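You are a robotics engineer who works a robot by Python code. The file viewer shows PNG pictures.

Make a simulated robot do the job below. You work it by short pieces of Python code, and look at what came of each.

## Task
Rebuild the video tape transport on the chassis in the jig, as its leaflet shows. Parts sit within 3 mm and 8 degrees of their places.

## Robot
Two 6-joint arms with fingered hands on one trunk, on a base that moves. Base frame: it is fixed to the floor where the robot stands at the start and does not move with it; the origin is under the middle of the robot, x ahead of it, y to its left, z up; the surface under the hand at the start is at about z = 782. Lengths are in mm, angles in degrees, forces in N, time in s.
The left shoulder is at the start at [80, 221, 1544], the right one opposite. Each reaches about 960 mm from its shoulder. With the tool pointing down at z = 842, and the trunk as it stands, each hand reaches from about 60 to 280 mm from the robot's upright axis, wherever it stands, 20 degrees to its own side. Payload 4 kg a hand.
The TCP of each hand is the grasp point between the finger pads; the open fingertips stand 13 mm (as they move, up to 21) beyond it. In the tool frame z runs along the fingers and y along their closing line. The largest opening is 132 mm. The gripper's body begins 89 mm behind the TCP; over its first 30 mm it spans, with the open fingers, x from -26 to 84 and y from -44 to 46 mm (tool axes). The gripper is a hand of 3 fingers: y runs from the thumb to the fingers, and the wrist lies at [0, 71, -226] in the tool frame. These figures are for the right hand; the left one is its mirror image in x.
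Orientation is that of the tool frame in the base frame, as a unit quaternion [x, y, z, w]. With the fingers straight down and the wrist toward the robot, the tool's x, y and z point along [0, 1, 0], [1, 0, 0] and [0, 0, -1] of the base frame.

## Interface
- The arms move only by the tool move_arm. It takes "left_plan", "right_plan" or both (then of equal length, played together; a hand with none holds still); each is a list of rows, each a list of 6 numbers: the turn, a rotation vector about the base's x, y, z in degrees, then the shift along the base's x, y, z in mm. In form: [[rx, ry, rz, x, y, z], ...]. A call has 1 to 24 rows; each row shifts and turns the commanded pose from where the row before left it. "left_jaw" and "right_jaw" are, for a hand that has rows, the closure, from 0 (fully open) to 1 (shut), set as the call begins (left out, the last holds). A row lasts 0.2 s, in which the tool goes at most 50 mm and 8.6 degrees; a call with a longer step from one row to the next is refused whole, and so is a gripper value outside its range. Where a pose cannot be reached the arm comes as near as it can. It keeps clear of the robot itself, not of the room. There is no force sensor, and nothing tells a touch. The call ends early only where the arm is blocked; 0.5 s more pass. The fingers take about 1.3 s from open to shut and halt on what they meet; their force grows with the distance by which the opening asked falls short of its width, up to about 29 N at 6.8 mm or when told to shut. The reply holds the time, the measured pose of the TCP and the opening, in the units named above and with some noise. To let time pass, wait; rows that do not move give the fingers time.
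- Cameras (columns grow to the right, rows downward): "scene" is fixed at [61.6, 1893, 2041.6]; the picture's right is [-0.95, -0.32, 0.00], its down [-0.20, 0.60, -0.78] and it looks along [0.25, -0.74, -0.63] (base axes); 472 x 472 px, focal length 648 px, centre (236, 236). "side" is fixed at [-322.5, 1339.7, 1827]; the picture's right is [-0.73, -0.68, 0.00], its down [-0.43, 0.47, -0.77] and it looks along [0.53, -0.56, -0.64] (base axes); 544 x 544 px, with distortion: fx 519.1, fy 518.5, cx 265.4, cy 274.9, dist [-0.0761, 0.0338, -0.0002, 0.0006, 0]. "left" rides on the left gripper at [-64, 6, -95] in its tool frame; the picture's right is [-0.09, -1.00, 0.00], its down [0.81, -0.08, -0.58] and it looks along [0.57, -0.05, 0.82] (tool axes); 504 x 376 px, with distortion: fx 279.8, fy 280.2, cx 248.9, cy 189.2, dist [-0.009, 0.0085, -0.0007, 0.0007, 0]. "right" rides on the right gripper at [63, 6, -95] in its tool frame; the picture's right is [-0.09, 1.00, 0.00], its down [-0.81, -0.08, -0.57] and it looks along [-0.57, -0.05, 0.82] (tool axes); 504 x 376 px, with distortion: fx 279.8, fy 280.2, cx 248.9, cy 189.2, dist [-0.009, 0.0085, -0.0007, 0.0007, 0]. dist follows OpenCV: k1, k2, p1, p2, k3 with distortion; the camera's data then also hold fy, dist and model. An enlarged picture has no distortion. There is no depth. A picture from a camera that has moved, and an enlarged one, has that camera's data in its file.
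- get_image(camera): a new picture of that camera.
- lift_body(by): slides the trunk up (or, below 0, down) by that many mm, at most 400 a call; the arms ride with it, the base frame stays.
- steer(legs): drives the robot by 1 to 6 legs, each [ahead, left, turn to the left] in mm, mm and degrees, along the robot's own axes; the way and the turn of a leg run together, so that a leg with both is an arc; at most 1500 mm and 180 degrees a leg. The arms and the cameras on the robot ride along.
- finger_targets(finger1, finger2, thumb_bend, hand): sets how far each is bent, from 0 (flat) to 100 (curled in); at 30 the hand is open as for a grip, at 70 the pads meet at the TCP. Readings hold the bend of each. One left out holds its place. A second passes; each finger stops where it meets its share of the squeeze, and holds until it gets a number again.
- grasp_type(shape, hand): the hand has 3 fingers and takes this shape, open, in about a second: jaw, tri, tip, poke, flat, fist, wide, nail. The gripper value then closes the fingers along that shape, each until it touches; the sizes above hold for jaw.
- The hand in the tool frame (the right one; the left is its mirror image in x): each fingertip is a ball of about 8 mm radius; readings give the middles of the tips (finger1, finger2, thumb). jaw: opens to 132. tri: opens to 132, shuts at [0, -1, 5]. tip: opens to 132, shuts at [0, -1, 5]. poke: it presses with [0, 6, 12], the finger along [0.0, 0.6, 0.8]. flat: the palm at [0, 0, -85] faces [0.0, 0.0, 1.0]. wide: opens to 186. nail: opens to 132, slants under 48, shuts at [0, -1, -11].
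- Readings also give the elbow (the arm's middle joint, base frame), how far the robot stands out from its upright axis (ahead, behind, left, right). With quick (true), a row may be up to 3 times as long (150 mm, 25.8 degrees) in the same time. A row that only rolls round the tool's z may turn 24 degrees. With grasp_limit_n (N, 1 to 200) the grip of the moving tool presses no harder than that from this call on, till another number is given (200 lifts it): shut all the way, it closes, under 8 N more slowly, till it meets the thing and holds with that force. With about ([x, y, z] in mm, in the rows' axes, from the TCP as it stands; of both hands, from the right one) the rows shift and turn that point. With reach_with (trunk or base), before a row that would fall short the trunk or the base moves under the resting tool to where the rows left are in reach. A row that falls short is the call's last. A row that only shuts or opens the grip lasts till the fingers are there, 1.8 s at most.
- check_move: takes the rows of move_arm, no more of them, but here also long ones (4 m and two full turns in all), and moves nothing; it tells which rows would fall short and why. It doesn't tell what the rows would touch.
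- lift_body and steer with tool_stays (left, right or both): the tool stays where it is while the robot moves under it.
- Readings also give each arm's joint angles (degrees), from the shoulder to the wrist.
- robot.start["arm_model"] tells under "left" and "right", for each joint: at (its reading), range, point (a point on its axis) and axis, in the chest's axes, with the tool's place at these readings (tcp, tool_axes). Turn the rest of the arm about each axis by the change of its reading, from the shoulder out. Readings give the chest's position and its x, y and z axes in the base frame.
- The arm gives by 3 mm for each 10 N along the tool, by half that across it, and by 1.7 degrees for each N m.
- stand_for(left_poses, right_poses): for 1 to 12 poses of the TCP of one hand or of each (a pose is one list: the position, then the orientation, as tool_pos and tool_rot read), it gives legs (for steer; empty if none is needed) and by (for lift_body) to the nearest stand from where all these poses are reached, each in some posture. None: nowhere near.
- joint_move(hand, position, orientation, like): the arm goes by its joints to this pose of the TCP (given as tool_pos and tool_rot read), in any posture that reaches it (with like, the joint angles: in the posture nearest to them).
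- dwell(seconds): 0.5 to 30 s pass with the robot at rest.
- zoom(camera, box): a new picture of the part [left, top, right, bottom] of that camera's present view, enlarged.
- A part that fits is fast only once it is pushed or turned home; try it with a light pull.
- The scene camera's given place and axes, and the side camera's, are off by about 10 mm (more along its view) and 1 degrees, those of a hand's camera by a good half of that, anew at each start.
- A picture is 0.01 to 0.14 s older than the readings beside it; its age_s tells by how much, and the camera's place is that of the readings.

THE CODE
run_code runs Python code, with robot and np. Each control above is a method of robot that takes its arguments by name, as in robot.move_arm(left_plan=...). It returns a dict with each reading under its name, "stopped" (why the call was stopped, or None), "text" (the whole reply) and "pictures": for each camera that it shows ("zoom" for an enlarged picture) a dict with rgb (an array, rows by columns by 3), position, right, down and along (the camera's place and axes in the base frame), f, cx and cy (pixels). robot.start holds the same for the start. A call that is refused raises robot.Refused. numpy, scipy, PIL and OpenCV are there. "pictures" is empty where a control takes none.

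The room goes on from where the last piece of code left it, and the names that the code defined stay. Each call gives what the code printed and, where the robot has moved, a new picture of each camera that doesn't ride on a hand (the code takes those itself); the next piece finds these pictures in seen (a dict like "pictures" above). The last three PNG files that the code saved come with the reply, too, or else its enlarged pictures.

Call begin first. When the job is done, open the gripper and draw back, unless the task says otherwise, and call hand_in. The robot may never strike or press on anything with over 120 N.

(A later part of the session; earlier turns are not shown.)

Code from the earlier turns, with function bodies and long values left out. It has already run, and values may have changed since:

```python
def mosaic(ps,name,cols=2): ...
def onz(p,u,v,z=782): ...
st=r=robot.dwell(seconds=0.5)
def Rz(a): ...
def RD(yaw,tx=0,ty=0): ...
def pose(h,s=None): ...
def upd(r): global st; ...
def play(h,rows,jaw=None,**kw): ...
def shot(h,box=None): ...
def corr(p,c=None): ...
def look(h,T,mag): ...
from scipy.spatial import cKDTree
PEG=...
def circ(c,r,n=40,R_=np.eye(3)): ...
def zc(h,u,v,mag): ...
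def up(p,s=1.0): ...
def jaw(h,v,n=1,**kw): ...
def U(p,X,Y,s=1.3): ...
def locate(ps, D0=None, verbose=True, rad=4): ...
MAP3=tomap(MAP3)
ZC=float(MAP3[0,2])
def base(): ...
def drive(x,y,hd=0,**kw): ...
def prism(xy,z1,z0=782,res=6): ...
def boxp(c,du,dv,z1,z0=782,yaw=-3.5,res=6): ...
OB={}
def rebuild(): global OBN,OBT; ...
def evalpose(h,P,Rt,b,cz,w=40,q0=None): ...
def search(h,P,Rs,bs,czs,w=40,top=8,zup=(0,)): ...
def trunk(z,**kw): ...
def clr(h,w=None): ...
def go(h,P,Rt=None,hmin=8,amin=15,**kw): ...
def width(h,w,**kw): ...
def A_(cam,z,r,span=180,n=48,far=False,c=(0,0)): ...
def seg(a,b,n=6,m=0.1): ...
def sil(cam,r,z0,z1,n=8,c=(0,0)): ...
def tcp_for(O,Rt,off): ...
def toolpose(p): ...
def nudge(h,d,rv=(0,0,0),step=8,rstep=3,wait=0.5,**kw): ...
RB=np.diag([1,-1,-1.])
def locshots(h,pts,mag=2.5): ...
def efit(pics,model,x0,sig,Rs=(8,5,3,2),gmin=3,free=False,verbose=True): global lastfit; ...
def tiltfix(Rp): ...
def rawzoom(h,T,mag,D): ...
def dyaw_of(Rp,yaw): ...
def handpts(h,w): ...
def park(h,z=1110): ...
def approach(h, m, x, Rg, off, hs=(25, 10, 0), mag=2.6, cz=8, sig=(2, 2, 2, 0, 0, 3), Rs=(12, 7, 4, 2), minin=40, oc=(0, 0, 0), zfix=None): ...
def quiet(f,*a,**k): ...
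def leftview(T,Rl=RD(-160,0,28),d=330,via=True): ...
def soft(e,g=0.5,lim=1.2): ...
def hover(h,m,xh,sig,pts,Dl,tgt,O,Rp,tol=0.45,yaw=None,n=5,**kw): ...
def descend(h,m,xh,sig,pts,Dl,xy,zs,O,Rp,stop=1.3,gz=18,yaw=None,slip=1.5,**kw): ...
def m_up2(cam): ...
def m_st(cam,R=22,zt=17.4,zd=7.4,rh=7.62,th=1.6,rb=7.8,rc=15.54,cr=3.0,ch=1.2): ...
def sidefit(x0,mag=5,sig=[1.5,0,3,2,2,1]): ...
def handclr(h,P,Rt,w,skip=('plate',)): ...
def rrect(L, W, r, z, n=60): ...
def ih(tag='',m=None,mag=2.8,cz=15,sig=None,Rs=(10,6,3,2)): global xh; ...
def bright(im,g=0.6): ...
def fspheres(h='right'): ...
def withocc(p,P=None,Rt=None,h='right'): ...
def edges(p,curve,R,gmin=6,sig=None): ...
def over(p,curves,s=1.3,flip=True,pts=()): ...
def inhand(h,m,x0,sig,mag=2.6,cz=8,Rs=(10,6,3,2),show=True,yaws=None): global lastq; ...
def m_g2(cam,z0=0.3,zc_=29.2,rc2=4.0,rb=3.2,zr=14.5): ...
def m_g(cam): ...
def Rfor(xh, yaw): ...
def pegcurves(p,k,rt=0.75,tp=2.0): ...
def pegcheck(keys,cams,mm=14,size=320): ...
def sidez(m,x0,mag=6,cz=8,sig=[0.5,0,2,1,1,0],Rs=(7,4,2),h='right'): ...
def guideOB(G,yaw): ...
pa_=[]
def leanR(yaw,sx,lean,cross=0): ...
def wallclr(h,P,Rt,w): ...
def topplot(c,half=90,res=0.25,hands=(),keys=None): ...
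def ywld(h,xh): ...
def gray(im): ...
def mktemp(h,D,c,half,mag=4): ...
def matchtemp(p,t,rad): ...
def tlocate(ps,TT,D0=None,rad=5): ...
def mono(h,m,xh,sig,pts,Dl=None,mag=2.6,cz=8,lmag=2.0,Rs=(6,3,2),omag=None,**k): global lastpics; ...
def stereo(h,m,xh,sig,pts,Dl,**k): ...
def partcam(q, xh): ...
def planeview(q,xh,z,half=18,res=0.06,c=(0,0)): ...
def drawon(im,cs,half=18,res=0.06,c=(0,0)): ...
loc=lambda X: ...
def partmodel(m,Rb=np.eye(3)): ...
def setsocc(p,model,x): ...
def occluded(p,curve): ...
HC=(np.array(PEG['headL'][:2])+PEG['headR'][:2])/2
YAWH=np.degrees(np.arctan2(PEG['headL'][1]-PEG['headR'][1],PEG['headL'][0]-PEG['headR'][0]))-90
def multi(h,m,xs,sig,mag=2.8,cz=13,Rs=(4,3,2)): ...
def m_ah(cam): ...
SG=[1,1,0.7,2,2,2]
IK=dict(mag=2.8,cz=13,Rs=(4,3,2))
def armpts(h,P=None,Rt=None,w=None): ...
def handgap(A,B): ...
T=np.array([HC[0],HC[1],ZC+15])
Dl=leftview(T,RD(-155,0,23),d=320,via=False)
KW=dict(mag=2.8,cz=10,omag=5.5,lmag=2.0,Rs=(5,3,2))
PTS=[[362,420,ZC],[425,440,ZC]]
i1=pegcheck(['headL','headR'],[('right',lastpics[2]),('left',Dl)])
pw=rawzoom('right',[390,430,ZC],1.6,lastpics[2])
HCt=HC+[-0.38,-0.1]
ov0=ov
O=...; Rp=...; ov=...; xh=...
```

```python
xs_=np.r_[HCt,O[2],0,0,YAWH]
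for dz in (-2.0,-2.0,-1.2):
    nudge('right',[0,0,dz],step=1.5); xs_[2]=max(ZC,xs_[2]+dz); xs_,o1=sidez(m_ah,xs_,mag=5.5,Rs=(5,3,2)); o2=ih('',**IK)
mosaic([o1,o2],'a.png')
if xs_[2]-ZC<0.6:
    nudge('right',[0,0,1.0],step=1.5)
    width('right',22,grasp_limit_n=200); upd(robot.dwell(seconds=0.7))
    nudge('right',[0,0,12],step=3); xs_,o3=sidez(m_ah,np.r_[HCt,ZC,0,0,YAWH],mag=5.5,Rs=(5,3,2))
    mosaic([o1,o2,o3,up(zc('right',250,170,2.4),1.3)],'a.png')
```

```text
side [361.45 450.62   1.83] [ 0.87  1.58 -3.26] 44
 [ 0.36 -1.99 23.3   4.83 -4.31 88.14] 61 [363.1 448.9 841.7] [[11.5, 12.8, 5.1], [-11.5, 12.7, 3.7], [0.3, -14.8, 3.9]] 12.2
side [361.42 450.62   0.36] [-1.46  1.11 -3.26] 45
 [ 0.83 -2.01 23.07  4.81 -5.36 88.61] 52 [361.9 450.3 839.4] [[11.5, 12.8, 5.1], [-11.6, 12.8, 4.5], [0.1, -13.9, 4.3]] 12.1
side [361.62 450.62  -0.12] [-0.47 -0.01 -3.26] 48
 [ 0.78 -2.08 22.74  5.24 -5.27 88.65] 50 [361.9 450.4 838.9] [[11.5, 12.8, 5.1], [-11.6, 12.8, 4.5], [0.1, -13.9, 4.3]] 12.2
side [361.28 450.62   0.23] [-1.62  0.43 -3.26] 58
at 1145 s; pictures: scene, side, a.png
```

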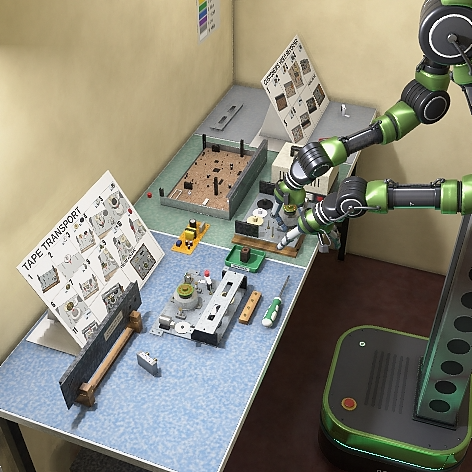

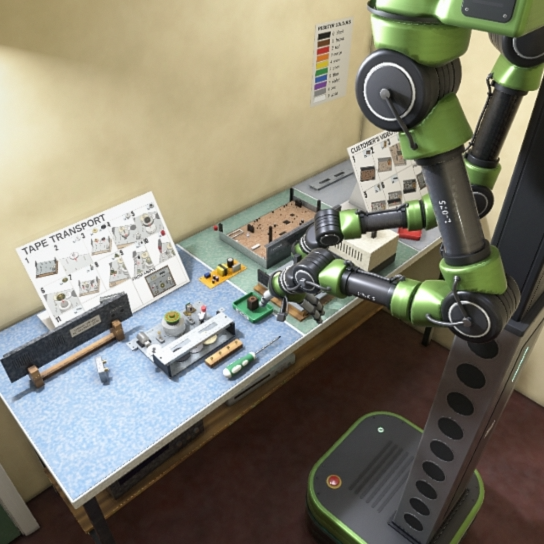

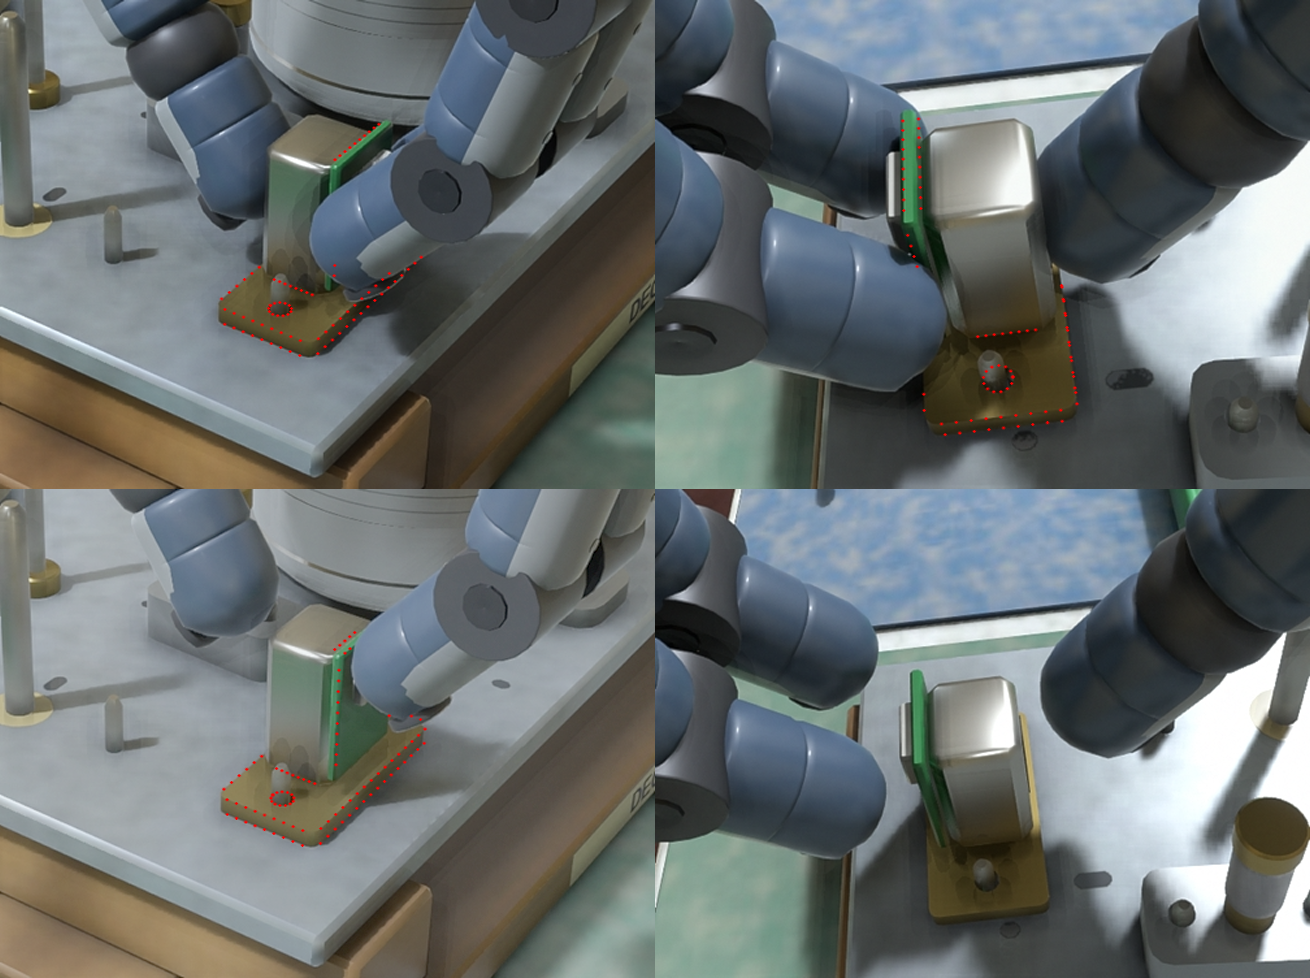

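```python
nudge('right',[0,0,25],step=6)
OB['head']=np.concatenate([boxp(HC,18,36,ZC+3,ZC,YAWH,3),boxp(HC+[-0.5,0],17.5,16,ZC+29,ZC,YAWH,3)]); rebuild()
width('right',60)
print(go('right',[395,470,915],RD(170)))
upd(robot.dwell(seconds=0.5))
full,ps=locshots('right',[[362,420,ZC],[425,440,ZC],[450,400,ZC]],2.2); D,n=locate(ps)
fl,pl_=locshots('left',[[365,420,ZC],[425,440,ZC],[430,340,ZC]],3.5); Dl,n=locate(pl_,Dl)
def m_peg(cam,r=2.5,h=39,rt=1.2,tp=2.5): return [circ([0,0,h],rt,14),A_(cam,0,r,80,8)]+sil(cam,r,0,h-tp,12)
fp=partmodel(m_peg); ims=[]
for k,dims in (('pinch',[2.5,39,1.2,2.5]),('pinch2',[1.5,10,0.75,2])):
    g=PEG[k]; c=[g[0],g[1],ZC+g[3]/2]; pr=rawzoom('right',c,5,D); pl=rawzoom('left',c,6,Dl)
    x,_=efit([pr,pl],fp,np.r_[g[0],g[1],ZC,0,0,0,dims],[1,1,0,0,0,0,0.5,2,0.4,0],Rs=(8,5,3,2),gmin=2); print(k,x[:2]-g[:2]); globals()['x_'+k]=x
    ims+=[over(p,fp(x,p)) for p in (pr,pl)]
mosaic(ims,'a.png')
```

```text
((13, 'p_pinch'), (200, 'stator'), 43.8)
locate n 8 D [ 0.27  0.09 -0.04  0.11  0.53  0.63] rms 1.07 sd [0.11 0.17 0.08]
locate n 7 D [-0.07  0.2  -0.1  -0.23 -1.2  -0.76] rms 1.42 sd [0.18 0.17 0.2 ]
fit [414.15 461.41 816.61   0.     0.     0.     2.4   38.74   1.26   2.5 ] inl 64 / 92 med 0.15 sd [0.02 0.02 0.02 0.04 0.02]
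pinch [ 0.   -0.01]
fit [394.2  462.65 816.61   0.     0.     0.     1.46   9.89   0.73   2.  ] inl 66 / 92 med 0.12 sd [0.01 0.03 0.01 0.11 0.02]
pinch2 [-0.13  0.15]
at 1149 s; pictures: scene, side, a.png
```

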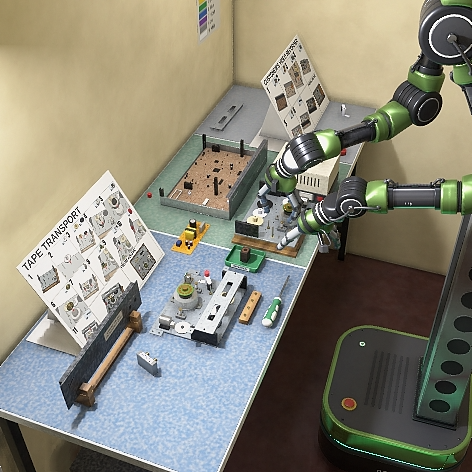

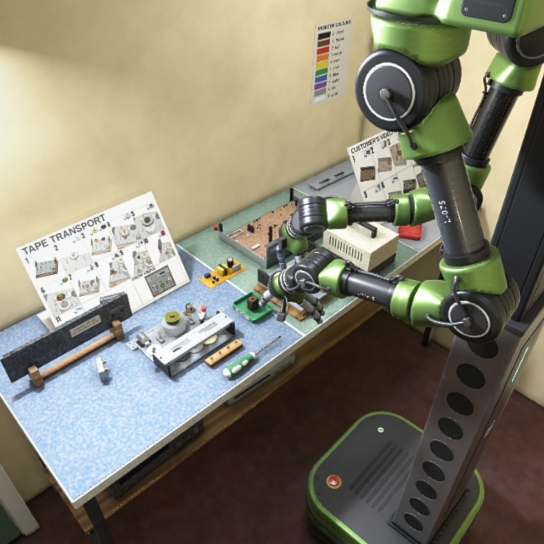

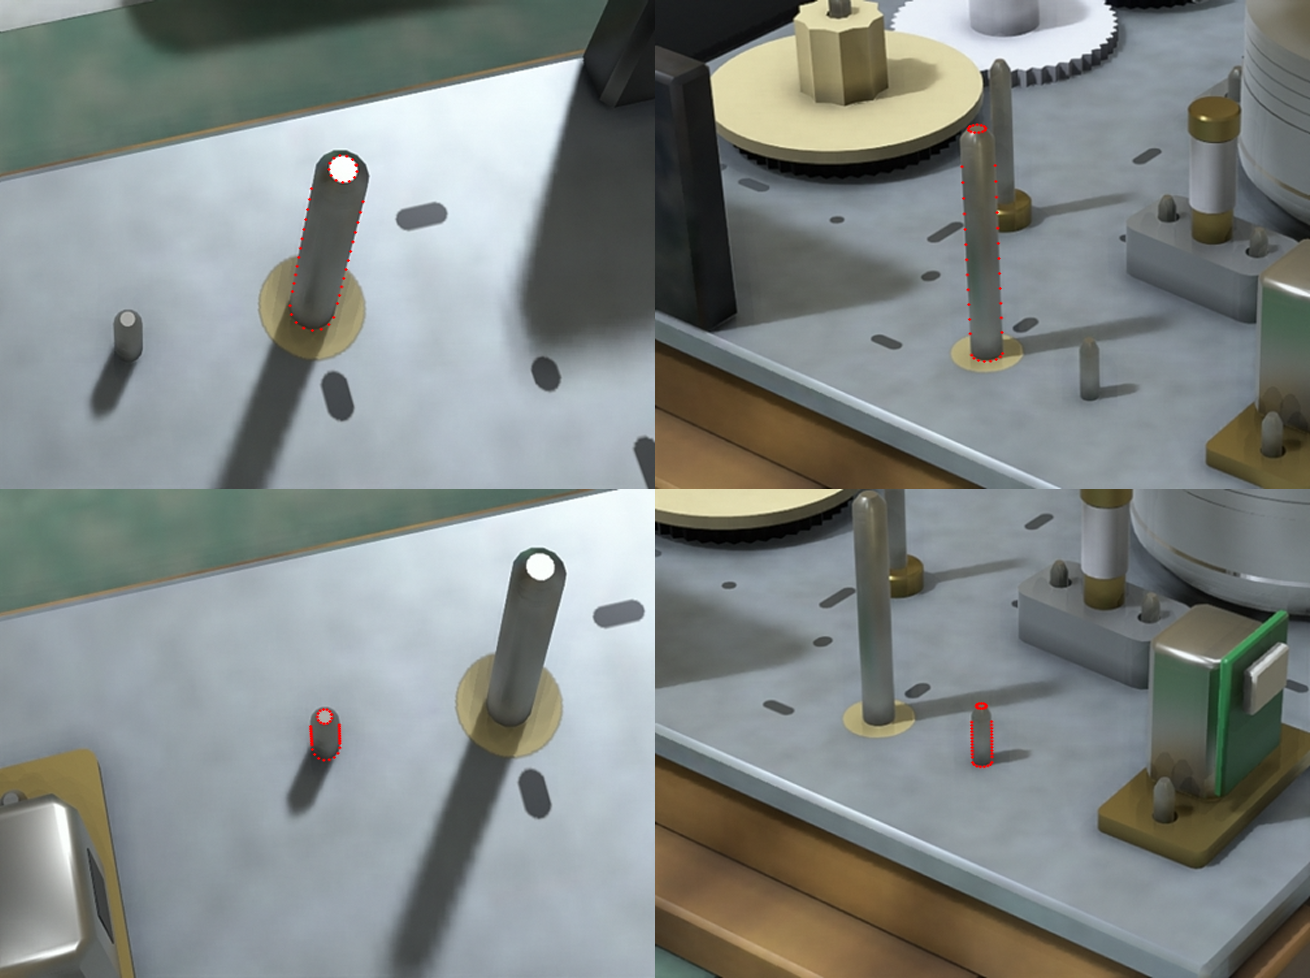

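```python
PEG['pinch']=[414.15,461.41,2.45,38.9]; PEG['pinch2']=[394.2,462.65,1.5,10]
PP=np.array(PEG['pinch'][:2]); YAWP=np.degrees(np.arctan2(PP[1]-462.65,PP[0]-394.2)); print(YAWP)
p=pa_[3]
for z in (28,30,32):
    t=onz(*U(p,878,591),782+z); print(z,t,[ (np.round(np.linalg.norm(onz(*U(p,*q),782+z)-t),1),np.round(np.degrees(np.arctan2(*(onz(*U(p,*q),782+z)-t)[1::-1])),1)) for q in ((809,591),(906,591),(1204,612),(1173,577),(1176,644),(930,562),(926,629))])
print('tube bottom',onz(*U(p,884,847),782),'foot hole',onz(*U(p,767,887),785),[np.round(onz(*U(p,*q),785),1) for q in ((707,892),(768,937),(880,848),(812,798))],'roller foot',onz(*U(p,1115,840),782))
```

```text
-3.5566659955849214
28 [ 354.75 -373.16  810.  ] [(np.float64(7.0), np.float64(113.9)), (np.float64(2.9), np.float64(-66.1)), (np.float64(33.7), np.float64(-71.6)), (np.float64(31.1), np.float64(-62.0)), (np.float64(31.1), np.float64(-81.1)), (np.float64(7.2), np.float64(-26.9)), (np.float64(7.4), np.float64(-116.8))]
30 [ 352.45 -374.15  812.  ] [(np.float64(6.9), np.float64(113.9)), (np.float64(2.8), np.float64(-66.1)), (np.float64(33.1), np.float64(-71.6)), (np.float64(30.5), np.float64(-62.0)), (np.float64(30.4), np.float64(-81.1)), (np.float64(7.0), np.float64(-26.9)), (np.float64(7.2), np.float64(-116.8))]
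32 [ 350.16 -375.14  814.  ] [(np.float64(6.8), np.float64(113.9)), (np.float64(2.8), np.float64(-66.1)), (np.float64(32.4), np.float64(-71.6)), (np.float64(29.9), np.float64(-62.0)), (np.float64(29.8), np.float64(-81.1)), (np.float64(6.9), np.float64(-26.9)), (np.float64(7.1), np.float64(-116.8))]
tube bottom [ 346.18 -376.77  782.  ] foot hole [ 333.28 -368.15  785.  ] [array([ 330.1, -362.4,  785. ]), array([ 326.9, -371.2,  785. ]), array([ 343.4, -377.5,  785. ]), array([ 347.4, -367.4,  785. ])] roller foot [ 357.7  -401.41  782.  ]
at 1149 s; pictures: none, as the robot has not moved
```

```python
def m_pa(cam,R=6.95,H=30,rh=2.8,be=-54,aw=5,al=30,tip=33,at=4,fw=5.5,fl=25,ft=3,fh=1.8,rl=28,rr=6.3,r0=5,r1=24.5):
    B=Rz(be); A=lambda c:np.array(c,float)@B.T
    t=np.radians(np.linspace(55,305,26)); cs=[A(np.c_[R*np.cos(t),R*np.sin(t),np.full(26,H)]),circ([0,0,H],rh,16)]
    cs+=[A(seg([6,s*aw,H],[al,s*aw,H],12)) for s in(-1,1)]+[A(seg([al,s*aw,H],[tip,0,H],4,0.2)) for s in(-1,1)]
    cs+=[A(seg([8,s*aw,H-at],[al-8,s*aw,H-at],6)) for s in(-1,1)]
    cs+=sil(cam,R,3,H-4,10)+[A_(cam,0.2,R,75,12)]
    cs+=[seg([-8,s*fw,ft],[-fl+2,s*fw,ft],8,0) for s in(-1,1)]+[seg([-fl,-fw+2,ft],[-fl,fw-2,ft],5,0),circ([-20,0,ft],fh,12)]
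    c=(B@[rl,0,0])[:2]; cs+=sil(cam,rr,r0,r1,8,c=c)+[A_(cam,r0,rr,70,10,c=c)]
    return cs
def pasolids(R=6.95,H=30,be=-54,rl=28,rr=6.3,r0=5,r1=24.5):
    B=Rz(be); return [('c',(0,0),R,0,H),('c',(B@[rl,0,0])[:2],rr,r0,r1),('b',[-25,-5.5,0],[-6,5.5,3])]+[('c',(B@[d,0,0])[:2],4.9,H-4,H) for d in np.arange(6,29,2.0)]
m_pa.solids=pasolids(); fpa=partmodel(m_pa)
# mask the fingers in the two partly hidden views
def setocc_w(p,w):
    hp=handpts('right',w); S=[]
    for i in range(len(hp)-1):
        if np.linalg.norm(hp[i+1,:3]-hp[i,:3])<16: S+=[hp[i],(hp[i]+hp[i+1])/2]
    S=np.array(S); S=S[S[:,2]>-70]; P,Rt=toolpose(p); S[:,:3]=P+S[:,:3]@Rt.T; S[:,3]+=0.7; p['occ']=S
for p in pa_[:3]: setocc_w(p,40)
setocc_w(pa_[3],17)
dims=np.array(m_pa.__defaults__,float)
x0=np.r_[352.45,-374.15,782,0,0,-17.6,dims]
xs=[efit([p],fpa,x0,np.r_[3,3,0,0,0,2,np.zeros(16)],Rs=(16,10,6,3),gmin=2)[0][:6] for p in (pa_[0],pa_[1],pa_[3])]
mosaic([over(p,fpa(np.r_[x,dims],p)) for p,x in zip((pa_[0],pa_[1],pa_[3]),xs)],'a.png')
```

```text
fit [ 353.5  -375.11  782.      0.      0.    -17.56    6.95   30.      2.8   -54.      5.     30.     33.      4.      5.5    25.      3.      1.8    28.
    6.3     5.     24.5 ] inl 104 / 177 med 0.32 sd [0.03 0.02 0.1 ]
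fit [ 351.72 -373.83  782.      0.      0.    -17.28    6.95   30.      2.8   -54.      5.     30.     33.      4.      5.5    25.      3.      1.8    28.
    6.3     5.     24.5 ] inl 67 / 177 med 0.11 sd [0.03 0.04 0.1 ]
fit [ 352.41 -374.06  782.      0.      0.    -17.3     6.95   30.      2.8   -54.      5.     30.     33.      4.      5.5    25.      3.      1.8    28.
    6.3     5.     24.5 ] inl 96 / 177 med 0.36 sd [0.02 0.02 0.09]
at 1149 s; pictures: a.png
```

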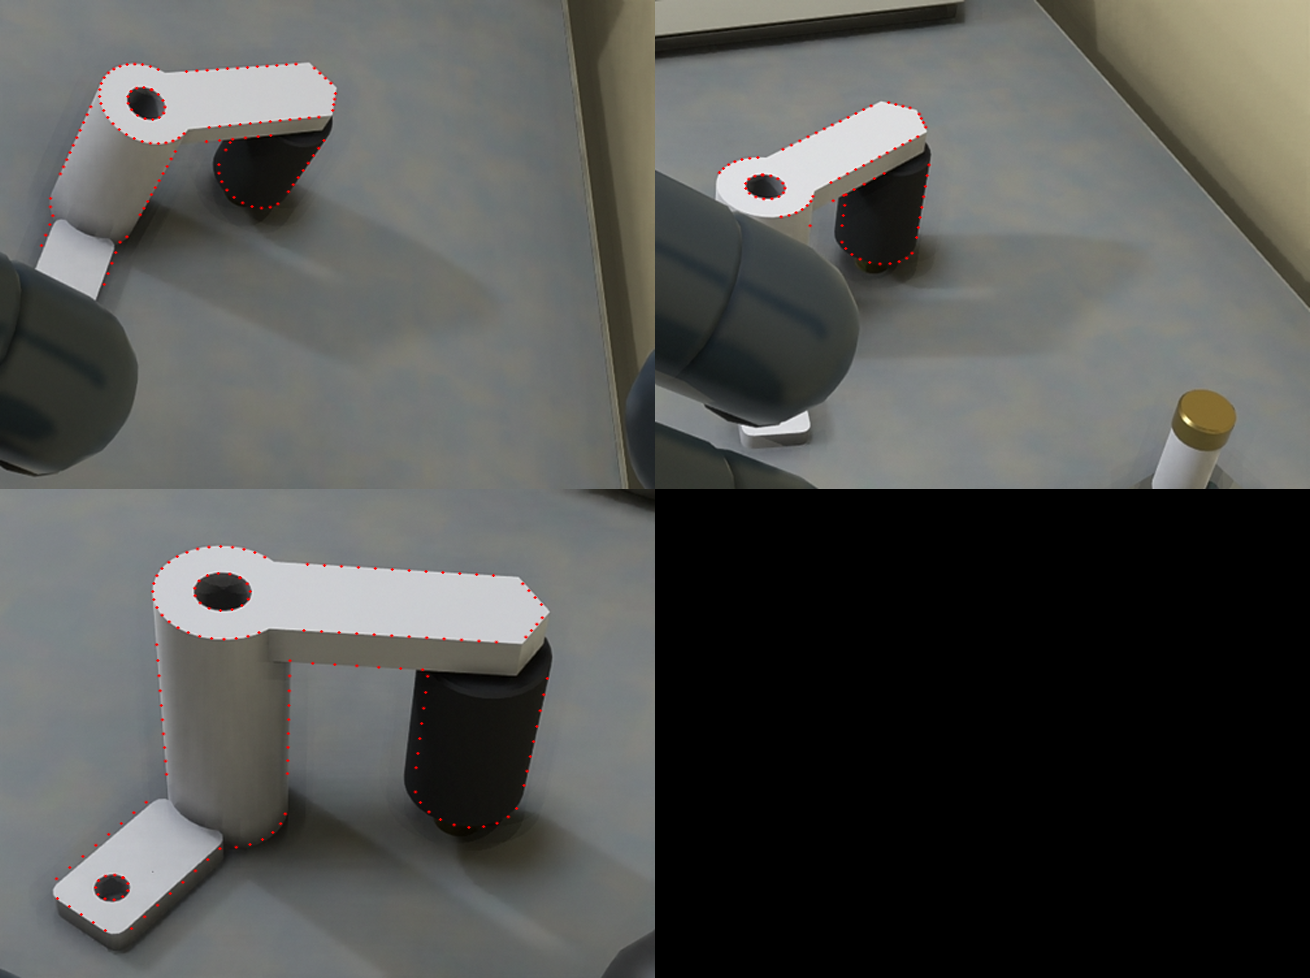

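```python
pp3=[dict(p,position=p['position']-(x[:3]-xs[2][:3])) for p,x in zip((pa_[0],pa_[1],pa_[3]),xs)]
for p,q,x in zip(pp3,(pa_[0],pa_[1],pa_[3]),xs): p['occ']=q['occ'].copy(); p['occ'][:,:3]-=(x[:3]-xs[2][:3])
x0=np.r_[xs[2],dims]; x0[6+8]=5.0; x0[6+12]=27.3; x0[6+13]=7
xp,ps=efit(pp3,fpa,x0,np.r_[1,1,1,0,0,1,0.3,1,0.3,1,0.3,1,1,0.5,0.5,0.7,0.5,0.2,1,0.5,1,0],Rs=(6,4,2),free=True,gmin=2)
m_pa.__defaults__=tuple(xp[6:]); m_pa.solids=pasolids(xp[6],xp[7],xp[9],xp[18],xp[19],xp[20]); xp=xp[:6].copy()
mosaic([over(p,fpa(xp,p)) for p in ps[::2]],'a.png')
B=Rz(m_pa.__defaults__[3]); own=np.concatenate([prism([(B@[a,b_,0])[:2] for a,b_ in ((5.5,-5),(32,-5),(32,5),(5.5,5))],30,26,1.0)]+[circ([*(B@[27.3,0,0])[:2],z],7,24) for z in range(5,26,2)]); ownT=cKDTree(own)
def ownclr(Rrel,off,oc,w):
    hp=handpts('right',w); hp=np.concatenate([hp,(hp[:-1]+hp[1:])[np.linalg.norm(np.diff(hp[:,:3],axis=0),axis=1)<16]/2]); W=tcp_for(oc,Rrel,off)+hp[:,:3]@Rrel.T; return round(float(np.min(ownT.query(W)[0]-hp[:,3])),1)
OB.pop('pincharm',None); rebuild(); res=[]
for yaw in (48,54,60,66,72):
  for hgt in (20,23,26):
    for tx,ty in ((0,0),(0,6),(0,-6),(5,0),(-5,0)):
        R2=RD(yaw,tx,ty); off=np.array([0,2.3,4.5]); P2=tcp_for(np.r_[PP,ZC+hgt],R2,off)
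        c=handclr('right',P2,R2,12,('plate','p_pinch','p_pinch2')); oc_=ownclr(Rz(-YAWP)@R2,off,[0,0,hgt],7)
        res.append((min(c[0][0],oc_+3),yaw,hgt,tx,ty,oc_,c))
res.sort(key=lambda t:-t[0])
for r in res[:12]: print(r)
J=OB['jig']; J=J[(J[:,1]>460)&(J[:,2]>ZC+20)]; print(J.min(0),J.max(0))
```

```text
fit [ 352.38 -374.26  781.91    0.      0.    -17.35    7.01   30.11    2.79  -54.01    5.05   30.09   33.13    4.01    5.06   25.05    3.06    1.9    27.3
    6.94    6.07   24.5 ] inl 344 / 531 med 0.05 sd [0.44 0.36 0.51 0.13 0.02 0.12]
(3.6, 48, 20, 0, -6, 0.6, [(4.3, 'jig'), (4.4, 'guideL')])
(3.3, 60, 20, 5, 0, 0.3, [(3.3, 'guideL'), (4.5, 'jig')])
(3.0, 54, 23, 0, 0, 0.0, [(3.3, 'guideL'), (4.7, 'jig')])
(2.9, 54, 23, 0, -6, -0.1, [(3.8, 'guideL'), (6.7, 'jig')])
(2.6, 48, 23, 0, 0, -0.4, [(3.0, 'jig'), (4.5, 'guideL')])
(2.5, 66, 20, 5, 0, -0.5, [(3.0, 'guideL'), (8.0, 'jig')])
(2.4, 54, 20, 0, -6, 1.3, [(2.4, 'guideL'), (6.3, 'jig')])
(2.4, 54, 26, -5, 0, -0.6, [(2.6, 'guideL'), (6.5, 'jig')])
(2.4, 60, 23, 0, 0, -0.6, [(2.4, 'guideL'), (6.8, 'jig')])
(2.4, 60, 23, 0, -6, -0.6, [(2.9, 'guideL'), (8.8, 'jig')])
(2.3, 48, 23, -5, 0, -0.7, [(2.5, 'guideL'), (4.4, 'jig')])
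(2.3, 54, 23, 5, 0, -0.4, [(2.3, 'jig'), (5.5, 'guideL')])
[454.58 469.38 838.3 ] [526.87 480.76 862.  ]
at 1149 s; pictures: a.png
```

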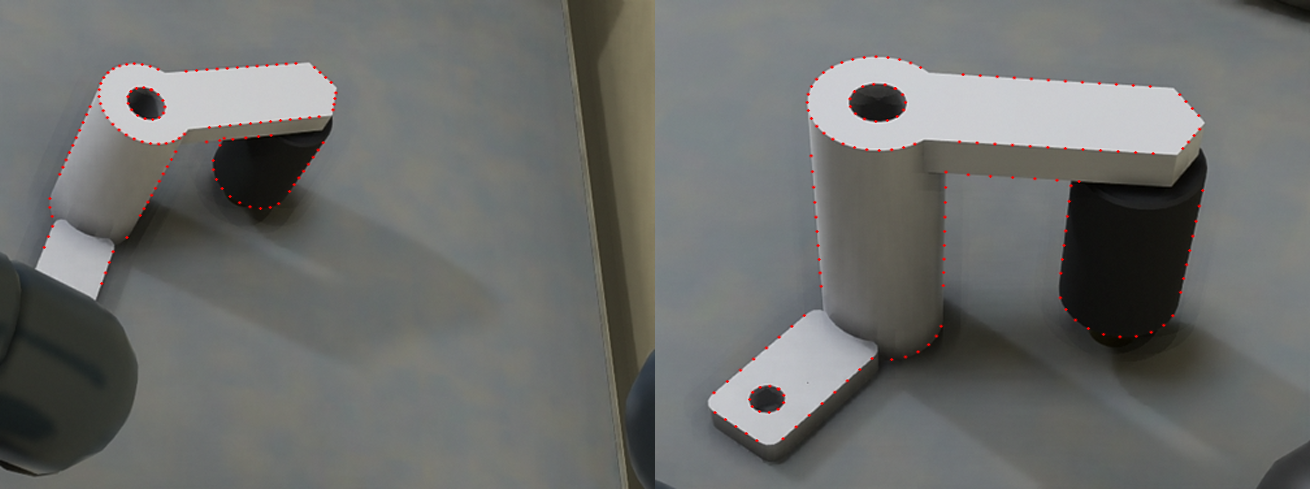

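```python
print(go('right',[385,400,1000],RD(140))); print(go('right',[380,230,1035],RD(100)))
print(go('left',[320,640,1030],RD(-140,0,22))); print(park('left'))
trunk(1547); print(pose('right')[0],clr('right'))
drive(-50,55)
width('right',21)
Rg=RD(55+xp[5]-YAWP,0,-5); off=np.array([0,2.3,4.5]); oc=np.array([0,0,23.])
for dz in (0,45,110):
    r=evalpose('right',tcp_for(xp[:3]+oc+[0,0,dz],Rg,off),Rg,base(),1548,21); print(dz,np.round(r['q']),r['mg'],r['hand'],r['arm'])
print(go('right',[330,-260,930],RD(85,5,0)))
print(go('right',tcp_for(xp[:3]+oc+[0,15,75],Rg,off),Rg))
print(go('right',tcp_for(xp[:3]+oc+[0,0,42],Rg,off),Rg,step=15))
upd(robot.dwell(seconds=0.5)); p=corr(look('right',xp[:3]+[0,0,15],2.4)); withocc(p,*toolpose(p))
xp,_=efit([p],fpa,xp,[3,3,2,0,0,3],Rs=(20,12,6,3),gmin=2)
mosaic([over(p,fpa(xp,p)),up(shot('right'),1.3)],'a.png')
```

```text
((58, 'jig'), (247, 'stator'), 23.1)
((105, 'stab'), (279, 'stab'), 7.8)
((125, 'tools'), (327, 'tools'), 17.2)
((203, 'ref'), (403, 'tools'), 12.8)
chest [-38.1, 427.8, 1551.6]
[ 380.8  231.7 1011.1] ((84, 'stab'), (266, 'stab'))
base [-50.   57.6   0.3] [-45.1, 60.5, 1551.6]
0 [ 23.   6.  65. -37. -88. -55.] 26.9 (50, 'leaf2') (111, 'leaf2')
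45 [ 23.   3.  76. -38. -95. -60.] 20.0 (54, 'wall') (113, 'wall')
110 [  23.    1.   90.  -39. -104.  -67.] 11.1 (54, 'wall') (113, 'wall')
((119, 'redtray'), (214, 'wall'), 9.8)
((69, 'wall'), (128, 'wall'), 14.6)
((54, 'wall'), (113, 'wall'), 15.3)
fit [ 352.82 -375.77  781.13    0.      0.    -17.47] inl 112 / 177 med 0.11 sd [0.05 0.06 0.13 0.07]
at 1167 s; pictures: scene, side, a.png
```

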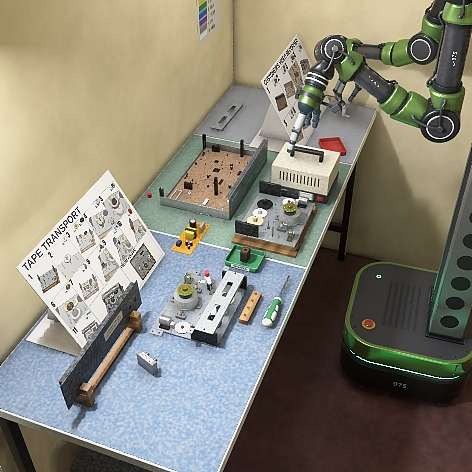

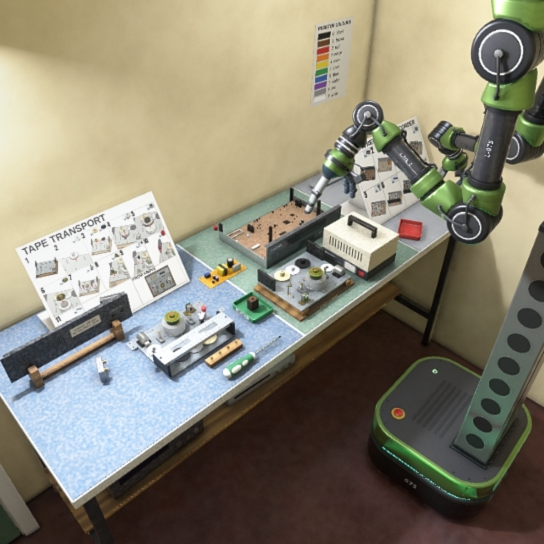

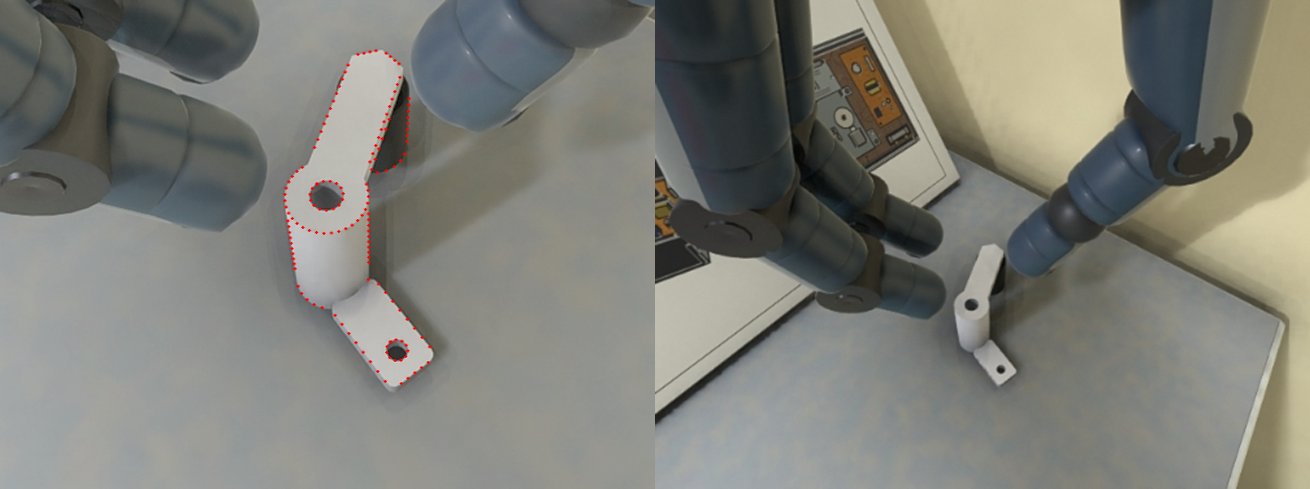

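```python
off=np.array([0,2.6,4.5])
xp,xh,ovs=approach('right',m_pa,xp,Rg,off,hs=(22,9,0,0),mag=2.2,cz=15,oc=oc,minin=30)
print(xh,st['right_fingertips'],clr('right'))
MM=m_pa; SG=[1,1,0.7,2,2,3]; IK=dict(mag=2.2,cz=15,Rs=(7,4,2))
O_,Rp_=partmodel(None,RB).PR(xh); e=O_+Rp_@oc-off; print('err',e)
if np.linalg.norm(e)<1.6:
    width('right',12,grasp_limit_n=5); ih('12',**IK)
    width('right',4,grasp_limit_n=5); jaw('right',1-4/132,n=4); upd(robot.dwell(seconds=0.7)); o1=ih('closed',**IK)
    nudge('right',[0,0,5],step=1.5); o2=ih('lift',**IK); upd(robot.dwell(seconds=10)); o3=ih('t10',**IK)
    mosaic([ovs[-1],o1,o2,o3],'a.png')
else: mosaic(ovs,'a.png')
```

```text
fit [ 352.81 -375.79  781.11    0.      0.    -17.44] inl 114 / 177 med 0.1 sd [0.05 0.06 0.14 0.07]
   move [  1.4   -2.53 -19.83] [ 0.26 -0.16 -0.22]
fit [ 353.31 -375.41  781.88    0.      0.    -17.49] inl 103 / 177 med 0.1 sd [0.05 0.05 0.12 0.08]
   move [ -1.42   0.34 -13.68] [0.09 0.21 0.25]
fit [ 353.02 -375.17  781.44    0.      0.    -17.43] inl 122 / 177 med 0.1 sd [0.04 0.05 0.09 0.06]
   move [-0.75  0.43 -9.75] [ 0.09  0.13 -0.21]
fit [ 354.62 -375.18  781.73    0.      0.    -17.51] inl 117 / 177 med 0.09 sd [0.04 0.05 0.08 0.05]
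   move [ 0.43 -0.44  0.84] [-0.48 -0.06  0.37]
fit [ 353.58 -375.11  781.08    0.      0.    -17.4 ] inl 123 / 177 med 0.11 sd [0.04 0.05 0.08 0.06]
in tool [0.29 2.13 3.9 ]
[   2.29    2.14   26.82   -0.02   -5.   -148.85] [[11.8, 18.2, 5.2], [-11.6, 18.4, 5.1], [-0.1, -19.3, 4.3]] ((50, 'leaf2'), (110, 'wall'))
err [ 0.29 -0.47 -0.6 ]
12 [   2.23    2.15   26.85    0.01   -5.03 -148.84] 108 [ 350.4 -376.8  807.9] [[12.3, 14.0, 5.2], [-11.5, 13.9, 4.7], [-0.2, -15.5, 4.5]] 11.8
closed [   1.33    2.62   26.01    0.33   -3.76 -150.71] 51 [ 350.3 -376.8  808. ] [[11.8, 12.1, 4.6], [-12.2, 11.3, 4.2], [0.2, -11.1, 2.6]] 8.0
lift [   0.42    3.37   25.95   -1.18   -1.58 -150.69] 49 [ 348.9 -377.4  812.6] [[11.8, 12.1, 4.6], [-12.2, 11.3, 4.2], [-0.7, -10.2, 4.0]] 7.7
t10 [   0.56    3.47   25.85   -2.22   -2.37 -150.95] 47 [ 348.8 -377.5  812.6] [[11.6, 10.1, 4.1], [-12.2, 11.3, 4.2], [-0.2, -10.8, 4.4]] 7.6
at 1188 s; pictures: scene, side, a.png
```

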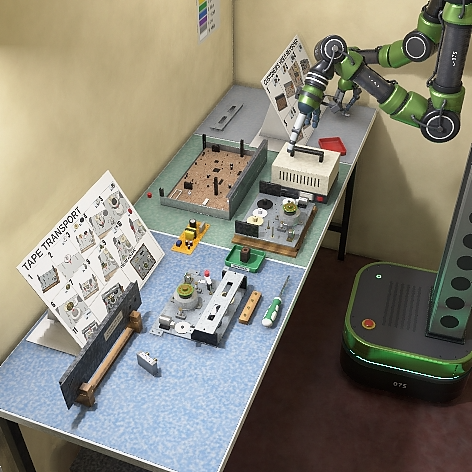

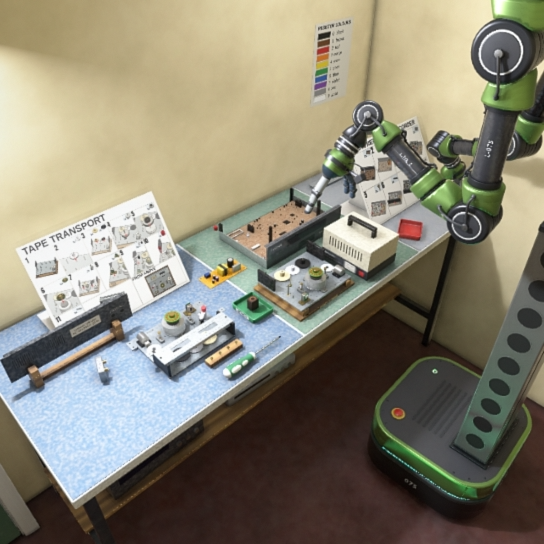

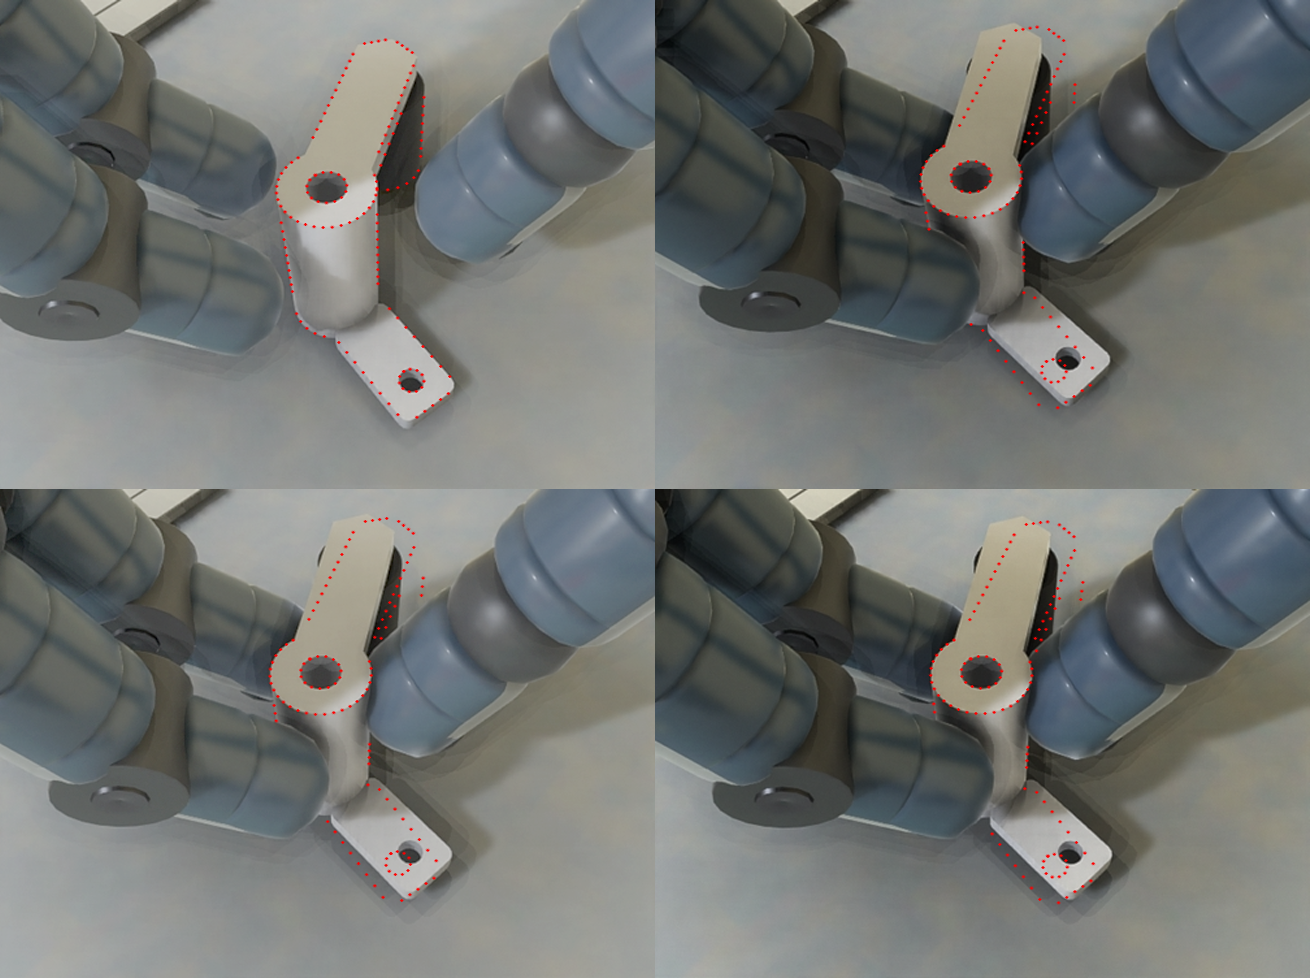

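```python
xh,o1=multi('right',m_pa,[np.array([1.8,2.6,26.8,0,-5,y]) for y in (-146,-143,-140,-137)],SG,mag=2.2,cz=15,Rs=(9,5,3,2))
upd(robot.dwell(seconds=10)); o2=ih('t20',**IK)
RgP=Rfor(xh,YAWP); print(np.degrees(np.arctan2(RgP[1,1],RgP[0,1])))
for z in (0,3,6,10): print(z,handclr('right',tcp_for(np.r_[PP,ZC+z],RgP,xh[:3]),RgP,7,('plate','p_pinch','p_pinch2')),handclr('right',tcp_for(np.r_[PP,ZC+z],RgP,xh[:3]),RgP,15,('plate','p_pinch','p_pinch2')))
sv={k:OB.pop(k) for k in ('plate','p_pinch','p_pinch2')}; rebuild()
o=search('right',tcp_for(np.r_[PP,ZC],RgP,xh[:3]),[('h',RgP)],[(x,y,0) for x in (-40,0,40,80) for y in (700,760,820,880)],[1548,1575],w=8,top=0,zup=(0,110))
for oo in sorted(o,key=lambda t:-t[4]['mg'])[:6]: print('  mg',oo[1:4],np.round(oo[4]['q']),oo[4]['mg'],oo[4]['hand'],oo[4]['arm'])
OB.update(sv); rebuild()
mosaic([o1,o2],'a.png')
```

```text
(90, array([   0.14,    3.36,   26.54,   -2.04,   -2.41, -141.79]))
(84, array([   0.17,    3.37,   26.51,   -2.06,   -2.4 , -141.77]))
(73, array([   1.34,    3.44,   25.37,   -2.18,   -3.17, -141.56]))
t20 [  -0.81    3.58   26.7    -1.92   -0.4  -143.3 ] 76 [ 348.8 -377.5  812.6] [[12.2, 9.8, 5.2], [-13.2, 10.7, 5.7], [0.0, -10.7, 4.0]] 5.5
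49.738730353994974
0 [(3.9, 'jig'), (6.2, 'guideL')] [(2.7, 'jig'), (3.7, 'guideL')]
3 [(5.3, 'jig'), (7.5, 'guideL')] [(3.5, 'jig'), (5.2, 'guideL')]
6 [(5.7, 'jig'), (9.1, 'guideL')] [(4.0, 'jig'), (6.6, 'guideL')]
10 [(7.1, 'jig'), (11.1, 'guideL')] [(5.7, 'jig'), (8.6, 'guideL')]
  mg ('h', (80, 880, 0), 1575) [ 25.  -4.  77. -40. -88. -67.] 27.2 (4, 'jig') (159, 'jig')
  mg ('h', (-40, 880, 0), 1575) [ 18.  16.  53. -39. -88. -60.] 27.1 (4, 'jig') (158, 'jig')
  mg ('h', (40, 880, 0), 1575) [ 22.   2.  71. -40. -89. -65.] 26.1 (4, 'jig') (159, 'jig')
  mg ('h', (0, 880, 0), 1575) [ 20.   8.  63. -39. -89. -63.] 26.0 (4, 'jig') (158, 'jig')
  mg ('h', (80, 880, 0), 1548) [ 25.  -5.  84. -40. -91. -70.] 23.5 (4, 'jig') (158, 'jig')
  mg ('h', (-40, 880, 0), 1548) [ 18.  13.  61. -39. -93. -63.] 22.4 (4, 'jig') (158, 'jig')
at 1198 s; pictures: scene, side, a.png
```

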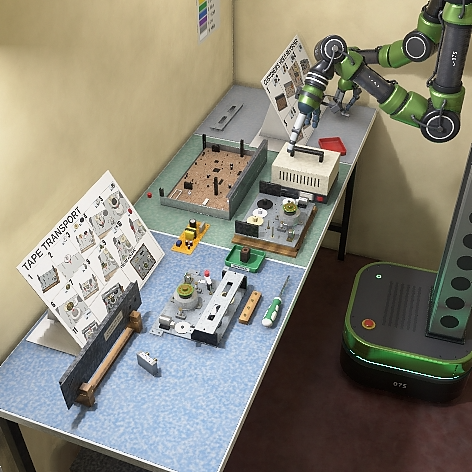

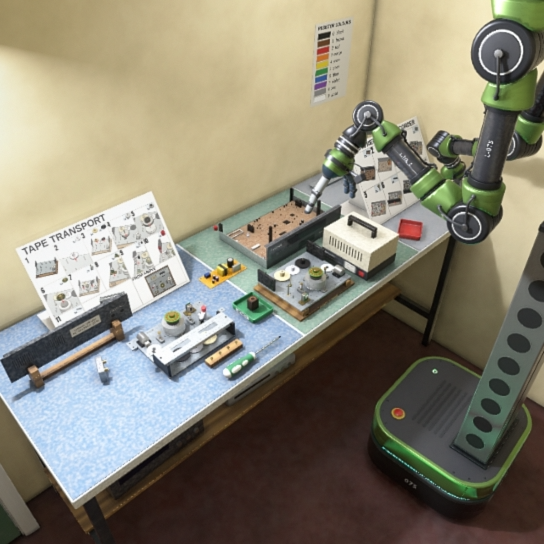

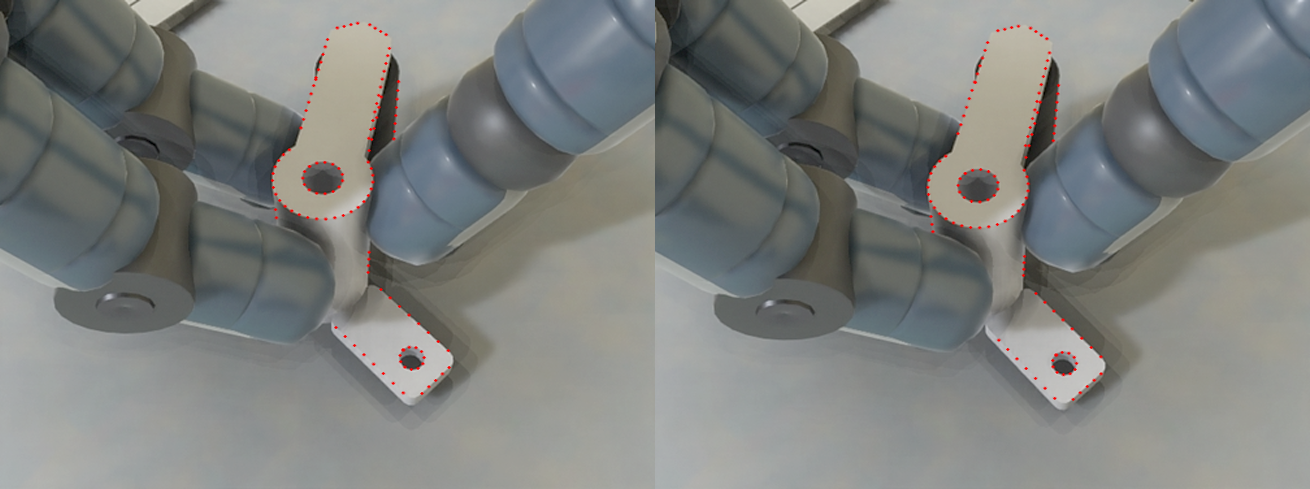

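```python
for i in range(3):
    upd(robot.dwell(seconds=12)); o2=ih('t',**IK)
for k in range(2):
    play('right',[[0,0,0,0,0,3],[0,0,0,8,0,0],[0,0,0,-8,0,0],[0,0,0,0,8,0],[0,0,0,0,-8,0],[0,0,5,0,0,8],[0,0,-5,0,0,-8],[0,0,0,0,0,-3]]); upd(robot.dwell(seconds=3))
    o3=ih('shake',**IK)
mosaic([o2,o3],'a.png')
```

```text
t [  -1.4     4.05   26.49   -3.07    1.18 -143.94] 90 [ 348.8 -377.5  812.6] [[12.2, 11.7, 4.8], [-12.4, 9.9, 4.3], [0.0, -10.7, 4.0]] 6.1
t [  -1.66    3.45   27.08   -0.48    1.65 -143.6 ] 93 [ 348.8 -377.5  812.6] [[12.2, 11.7, 4.8], [-12.4, 10.6, 4.7], [0.0, -10.7, 4.0]] 5.2
t [  -1.53    3.53   26.94   -1.09    1.3  -144.17] 89 [ 348.8 -377.5  812.6] [[12.2, 11.7, 4.8], [-11.7, 9.7, 4.5], [0.0, -10.7, 4.0]] 5.3
shake [  -1.29    4.     26.92   -2.31    0.26 -143.58] 80 [ 349.4 -378.4  812. ] [[12.0, 10.4, 4.7], [-12.1, 11.1, 5.6], [1.0, -9.4, 4.5]] 4.8
shake [  -1.85    3.72   27.01   -1.24    1.78 -144.29] 78 [ 349.  -376.7  813.4] [[12.0, 10.4, 4.7], [-12.1, 11.1, 5.6], [1.0, -9.4, 4.5]] 4.6
at 1244 s; pictures: scene, side, a.png
```

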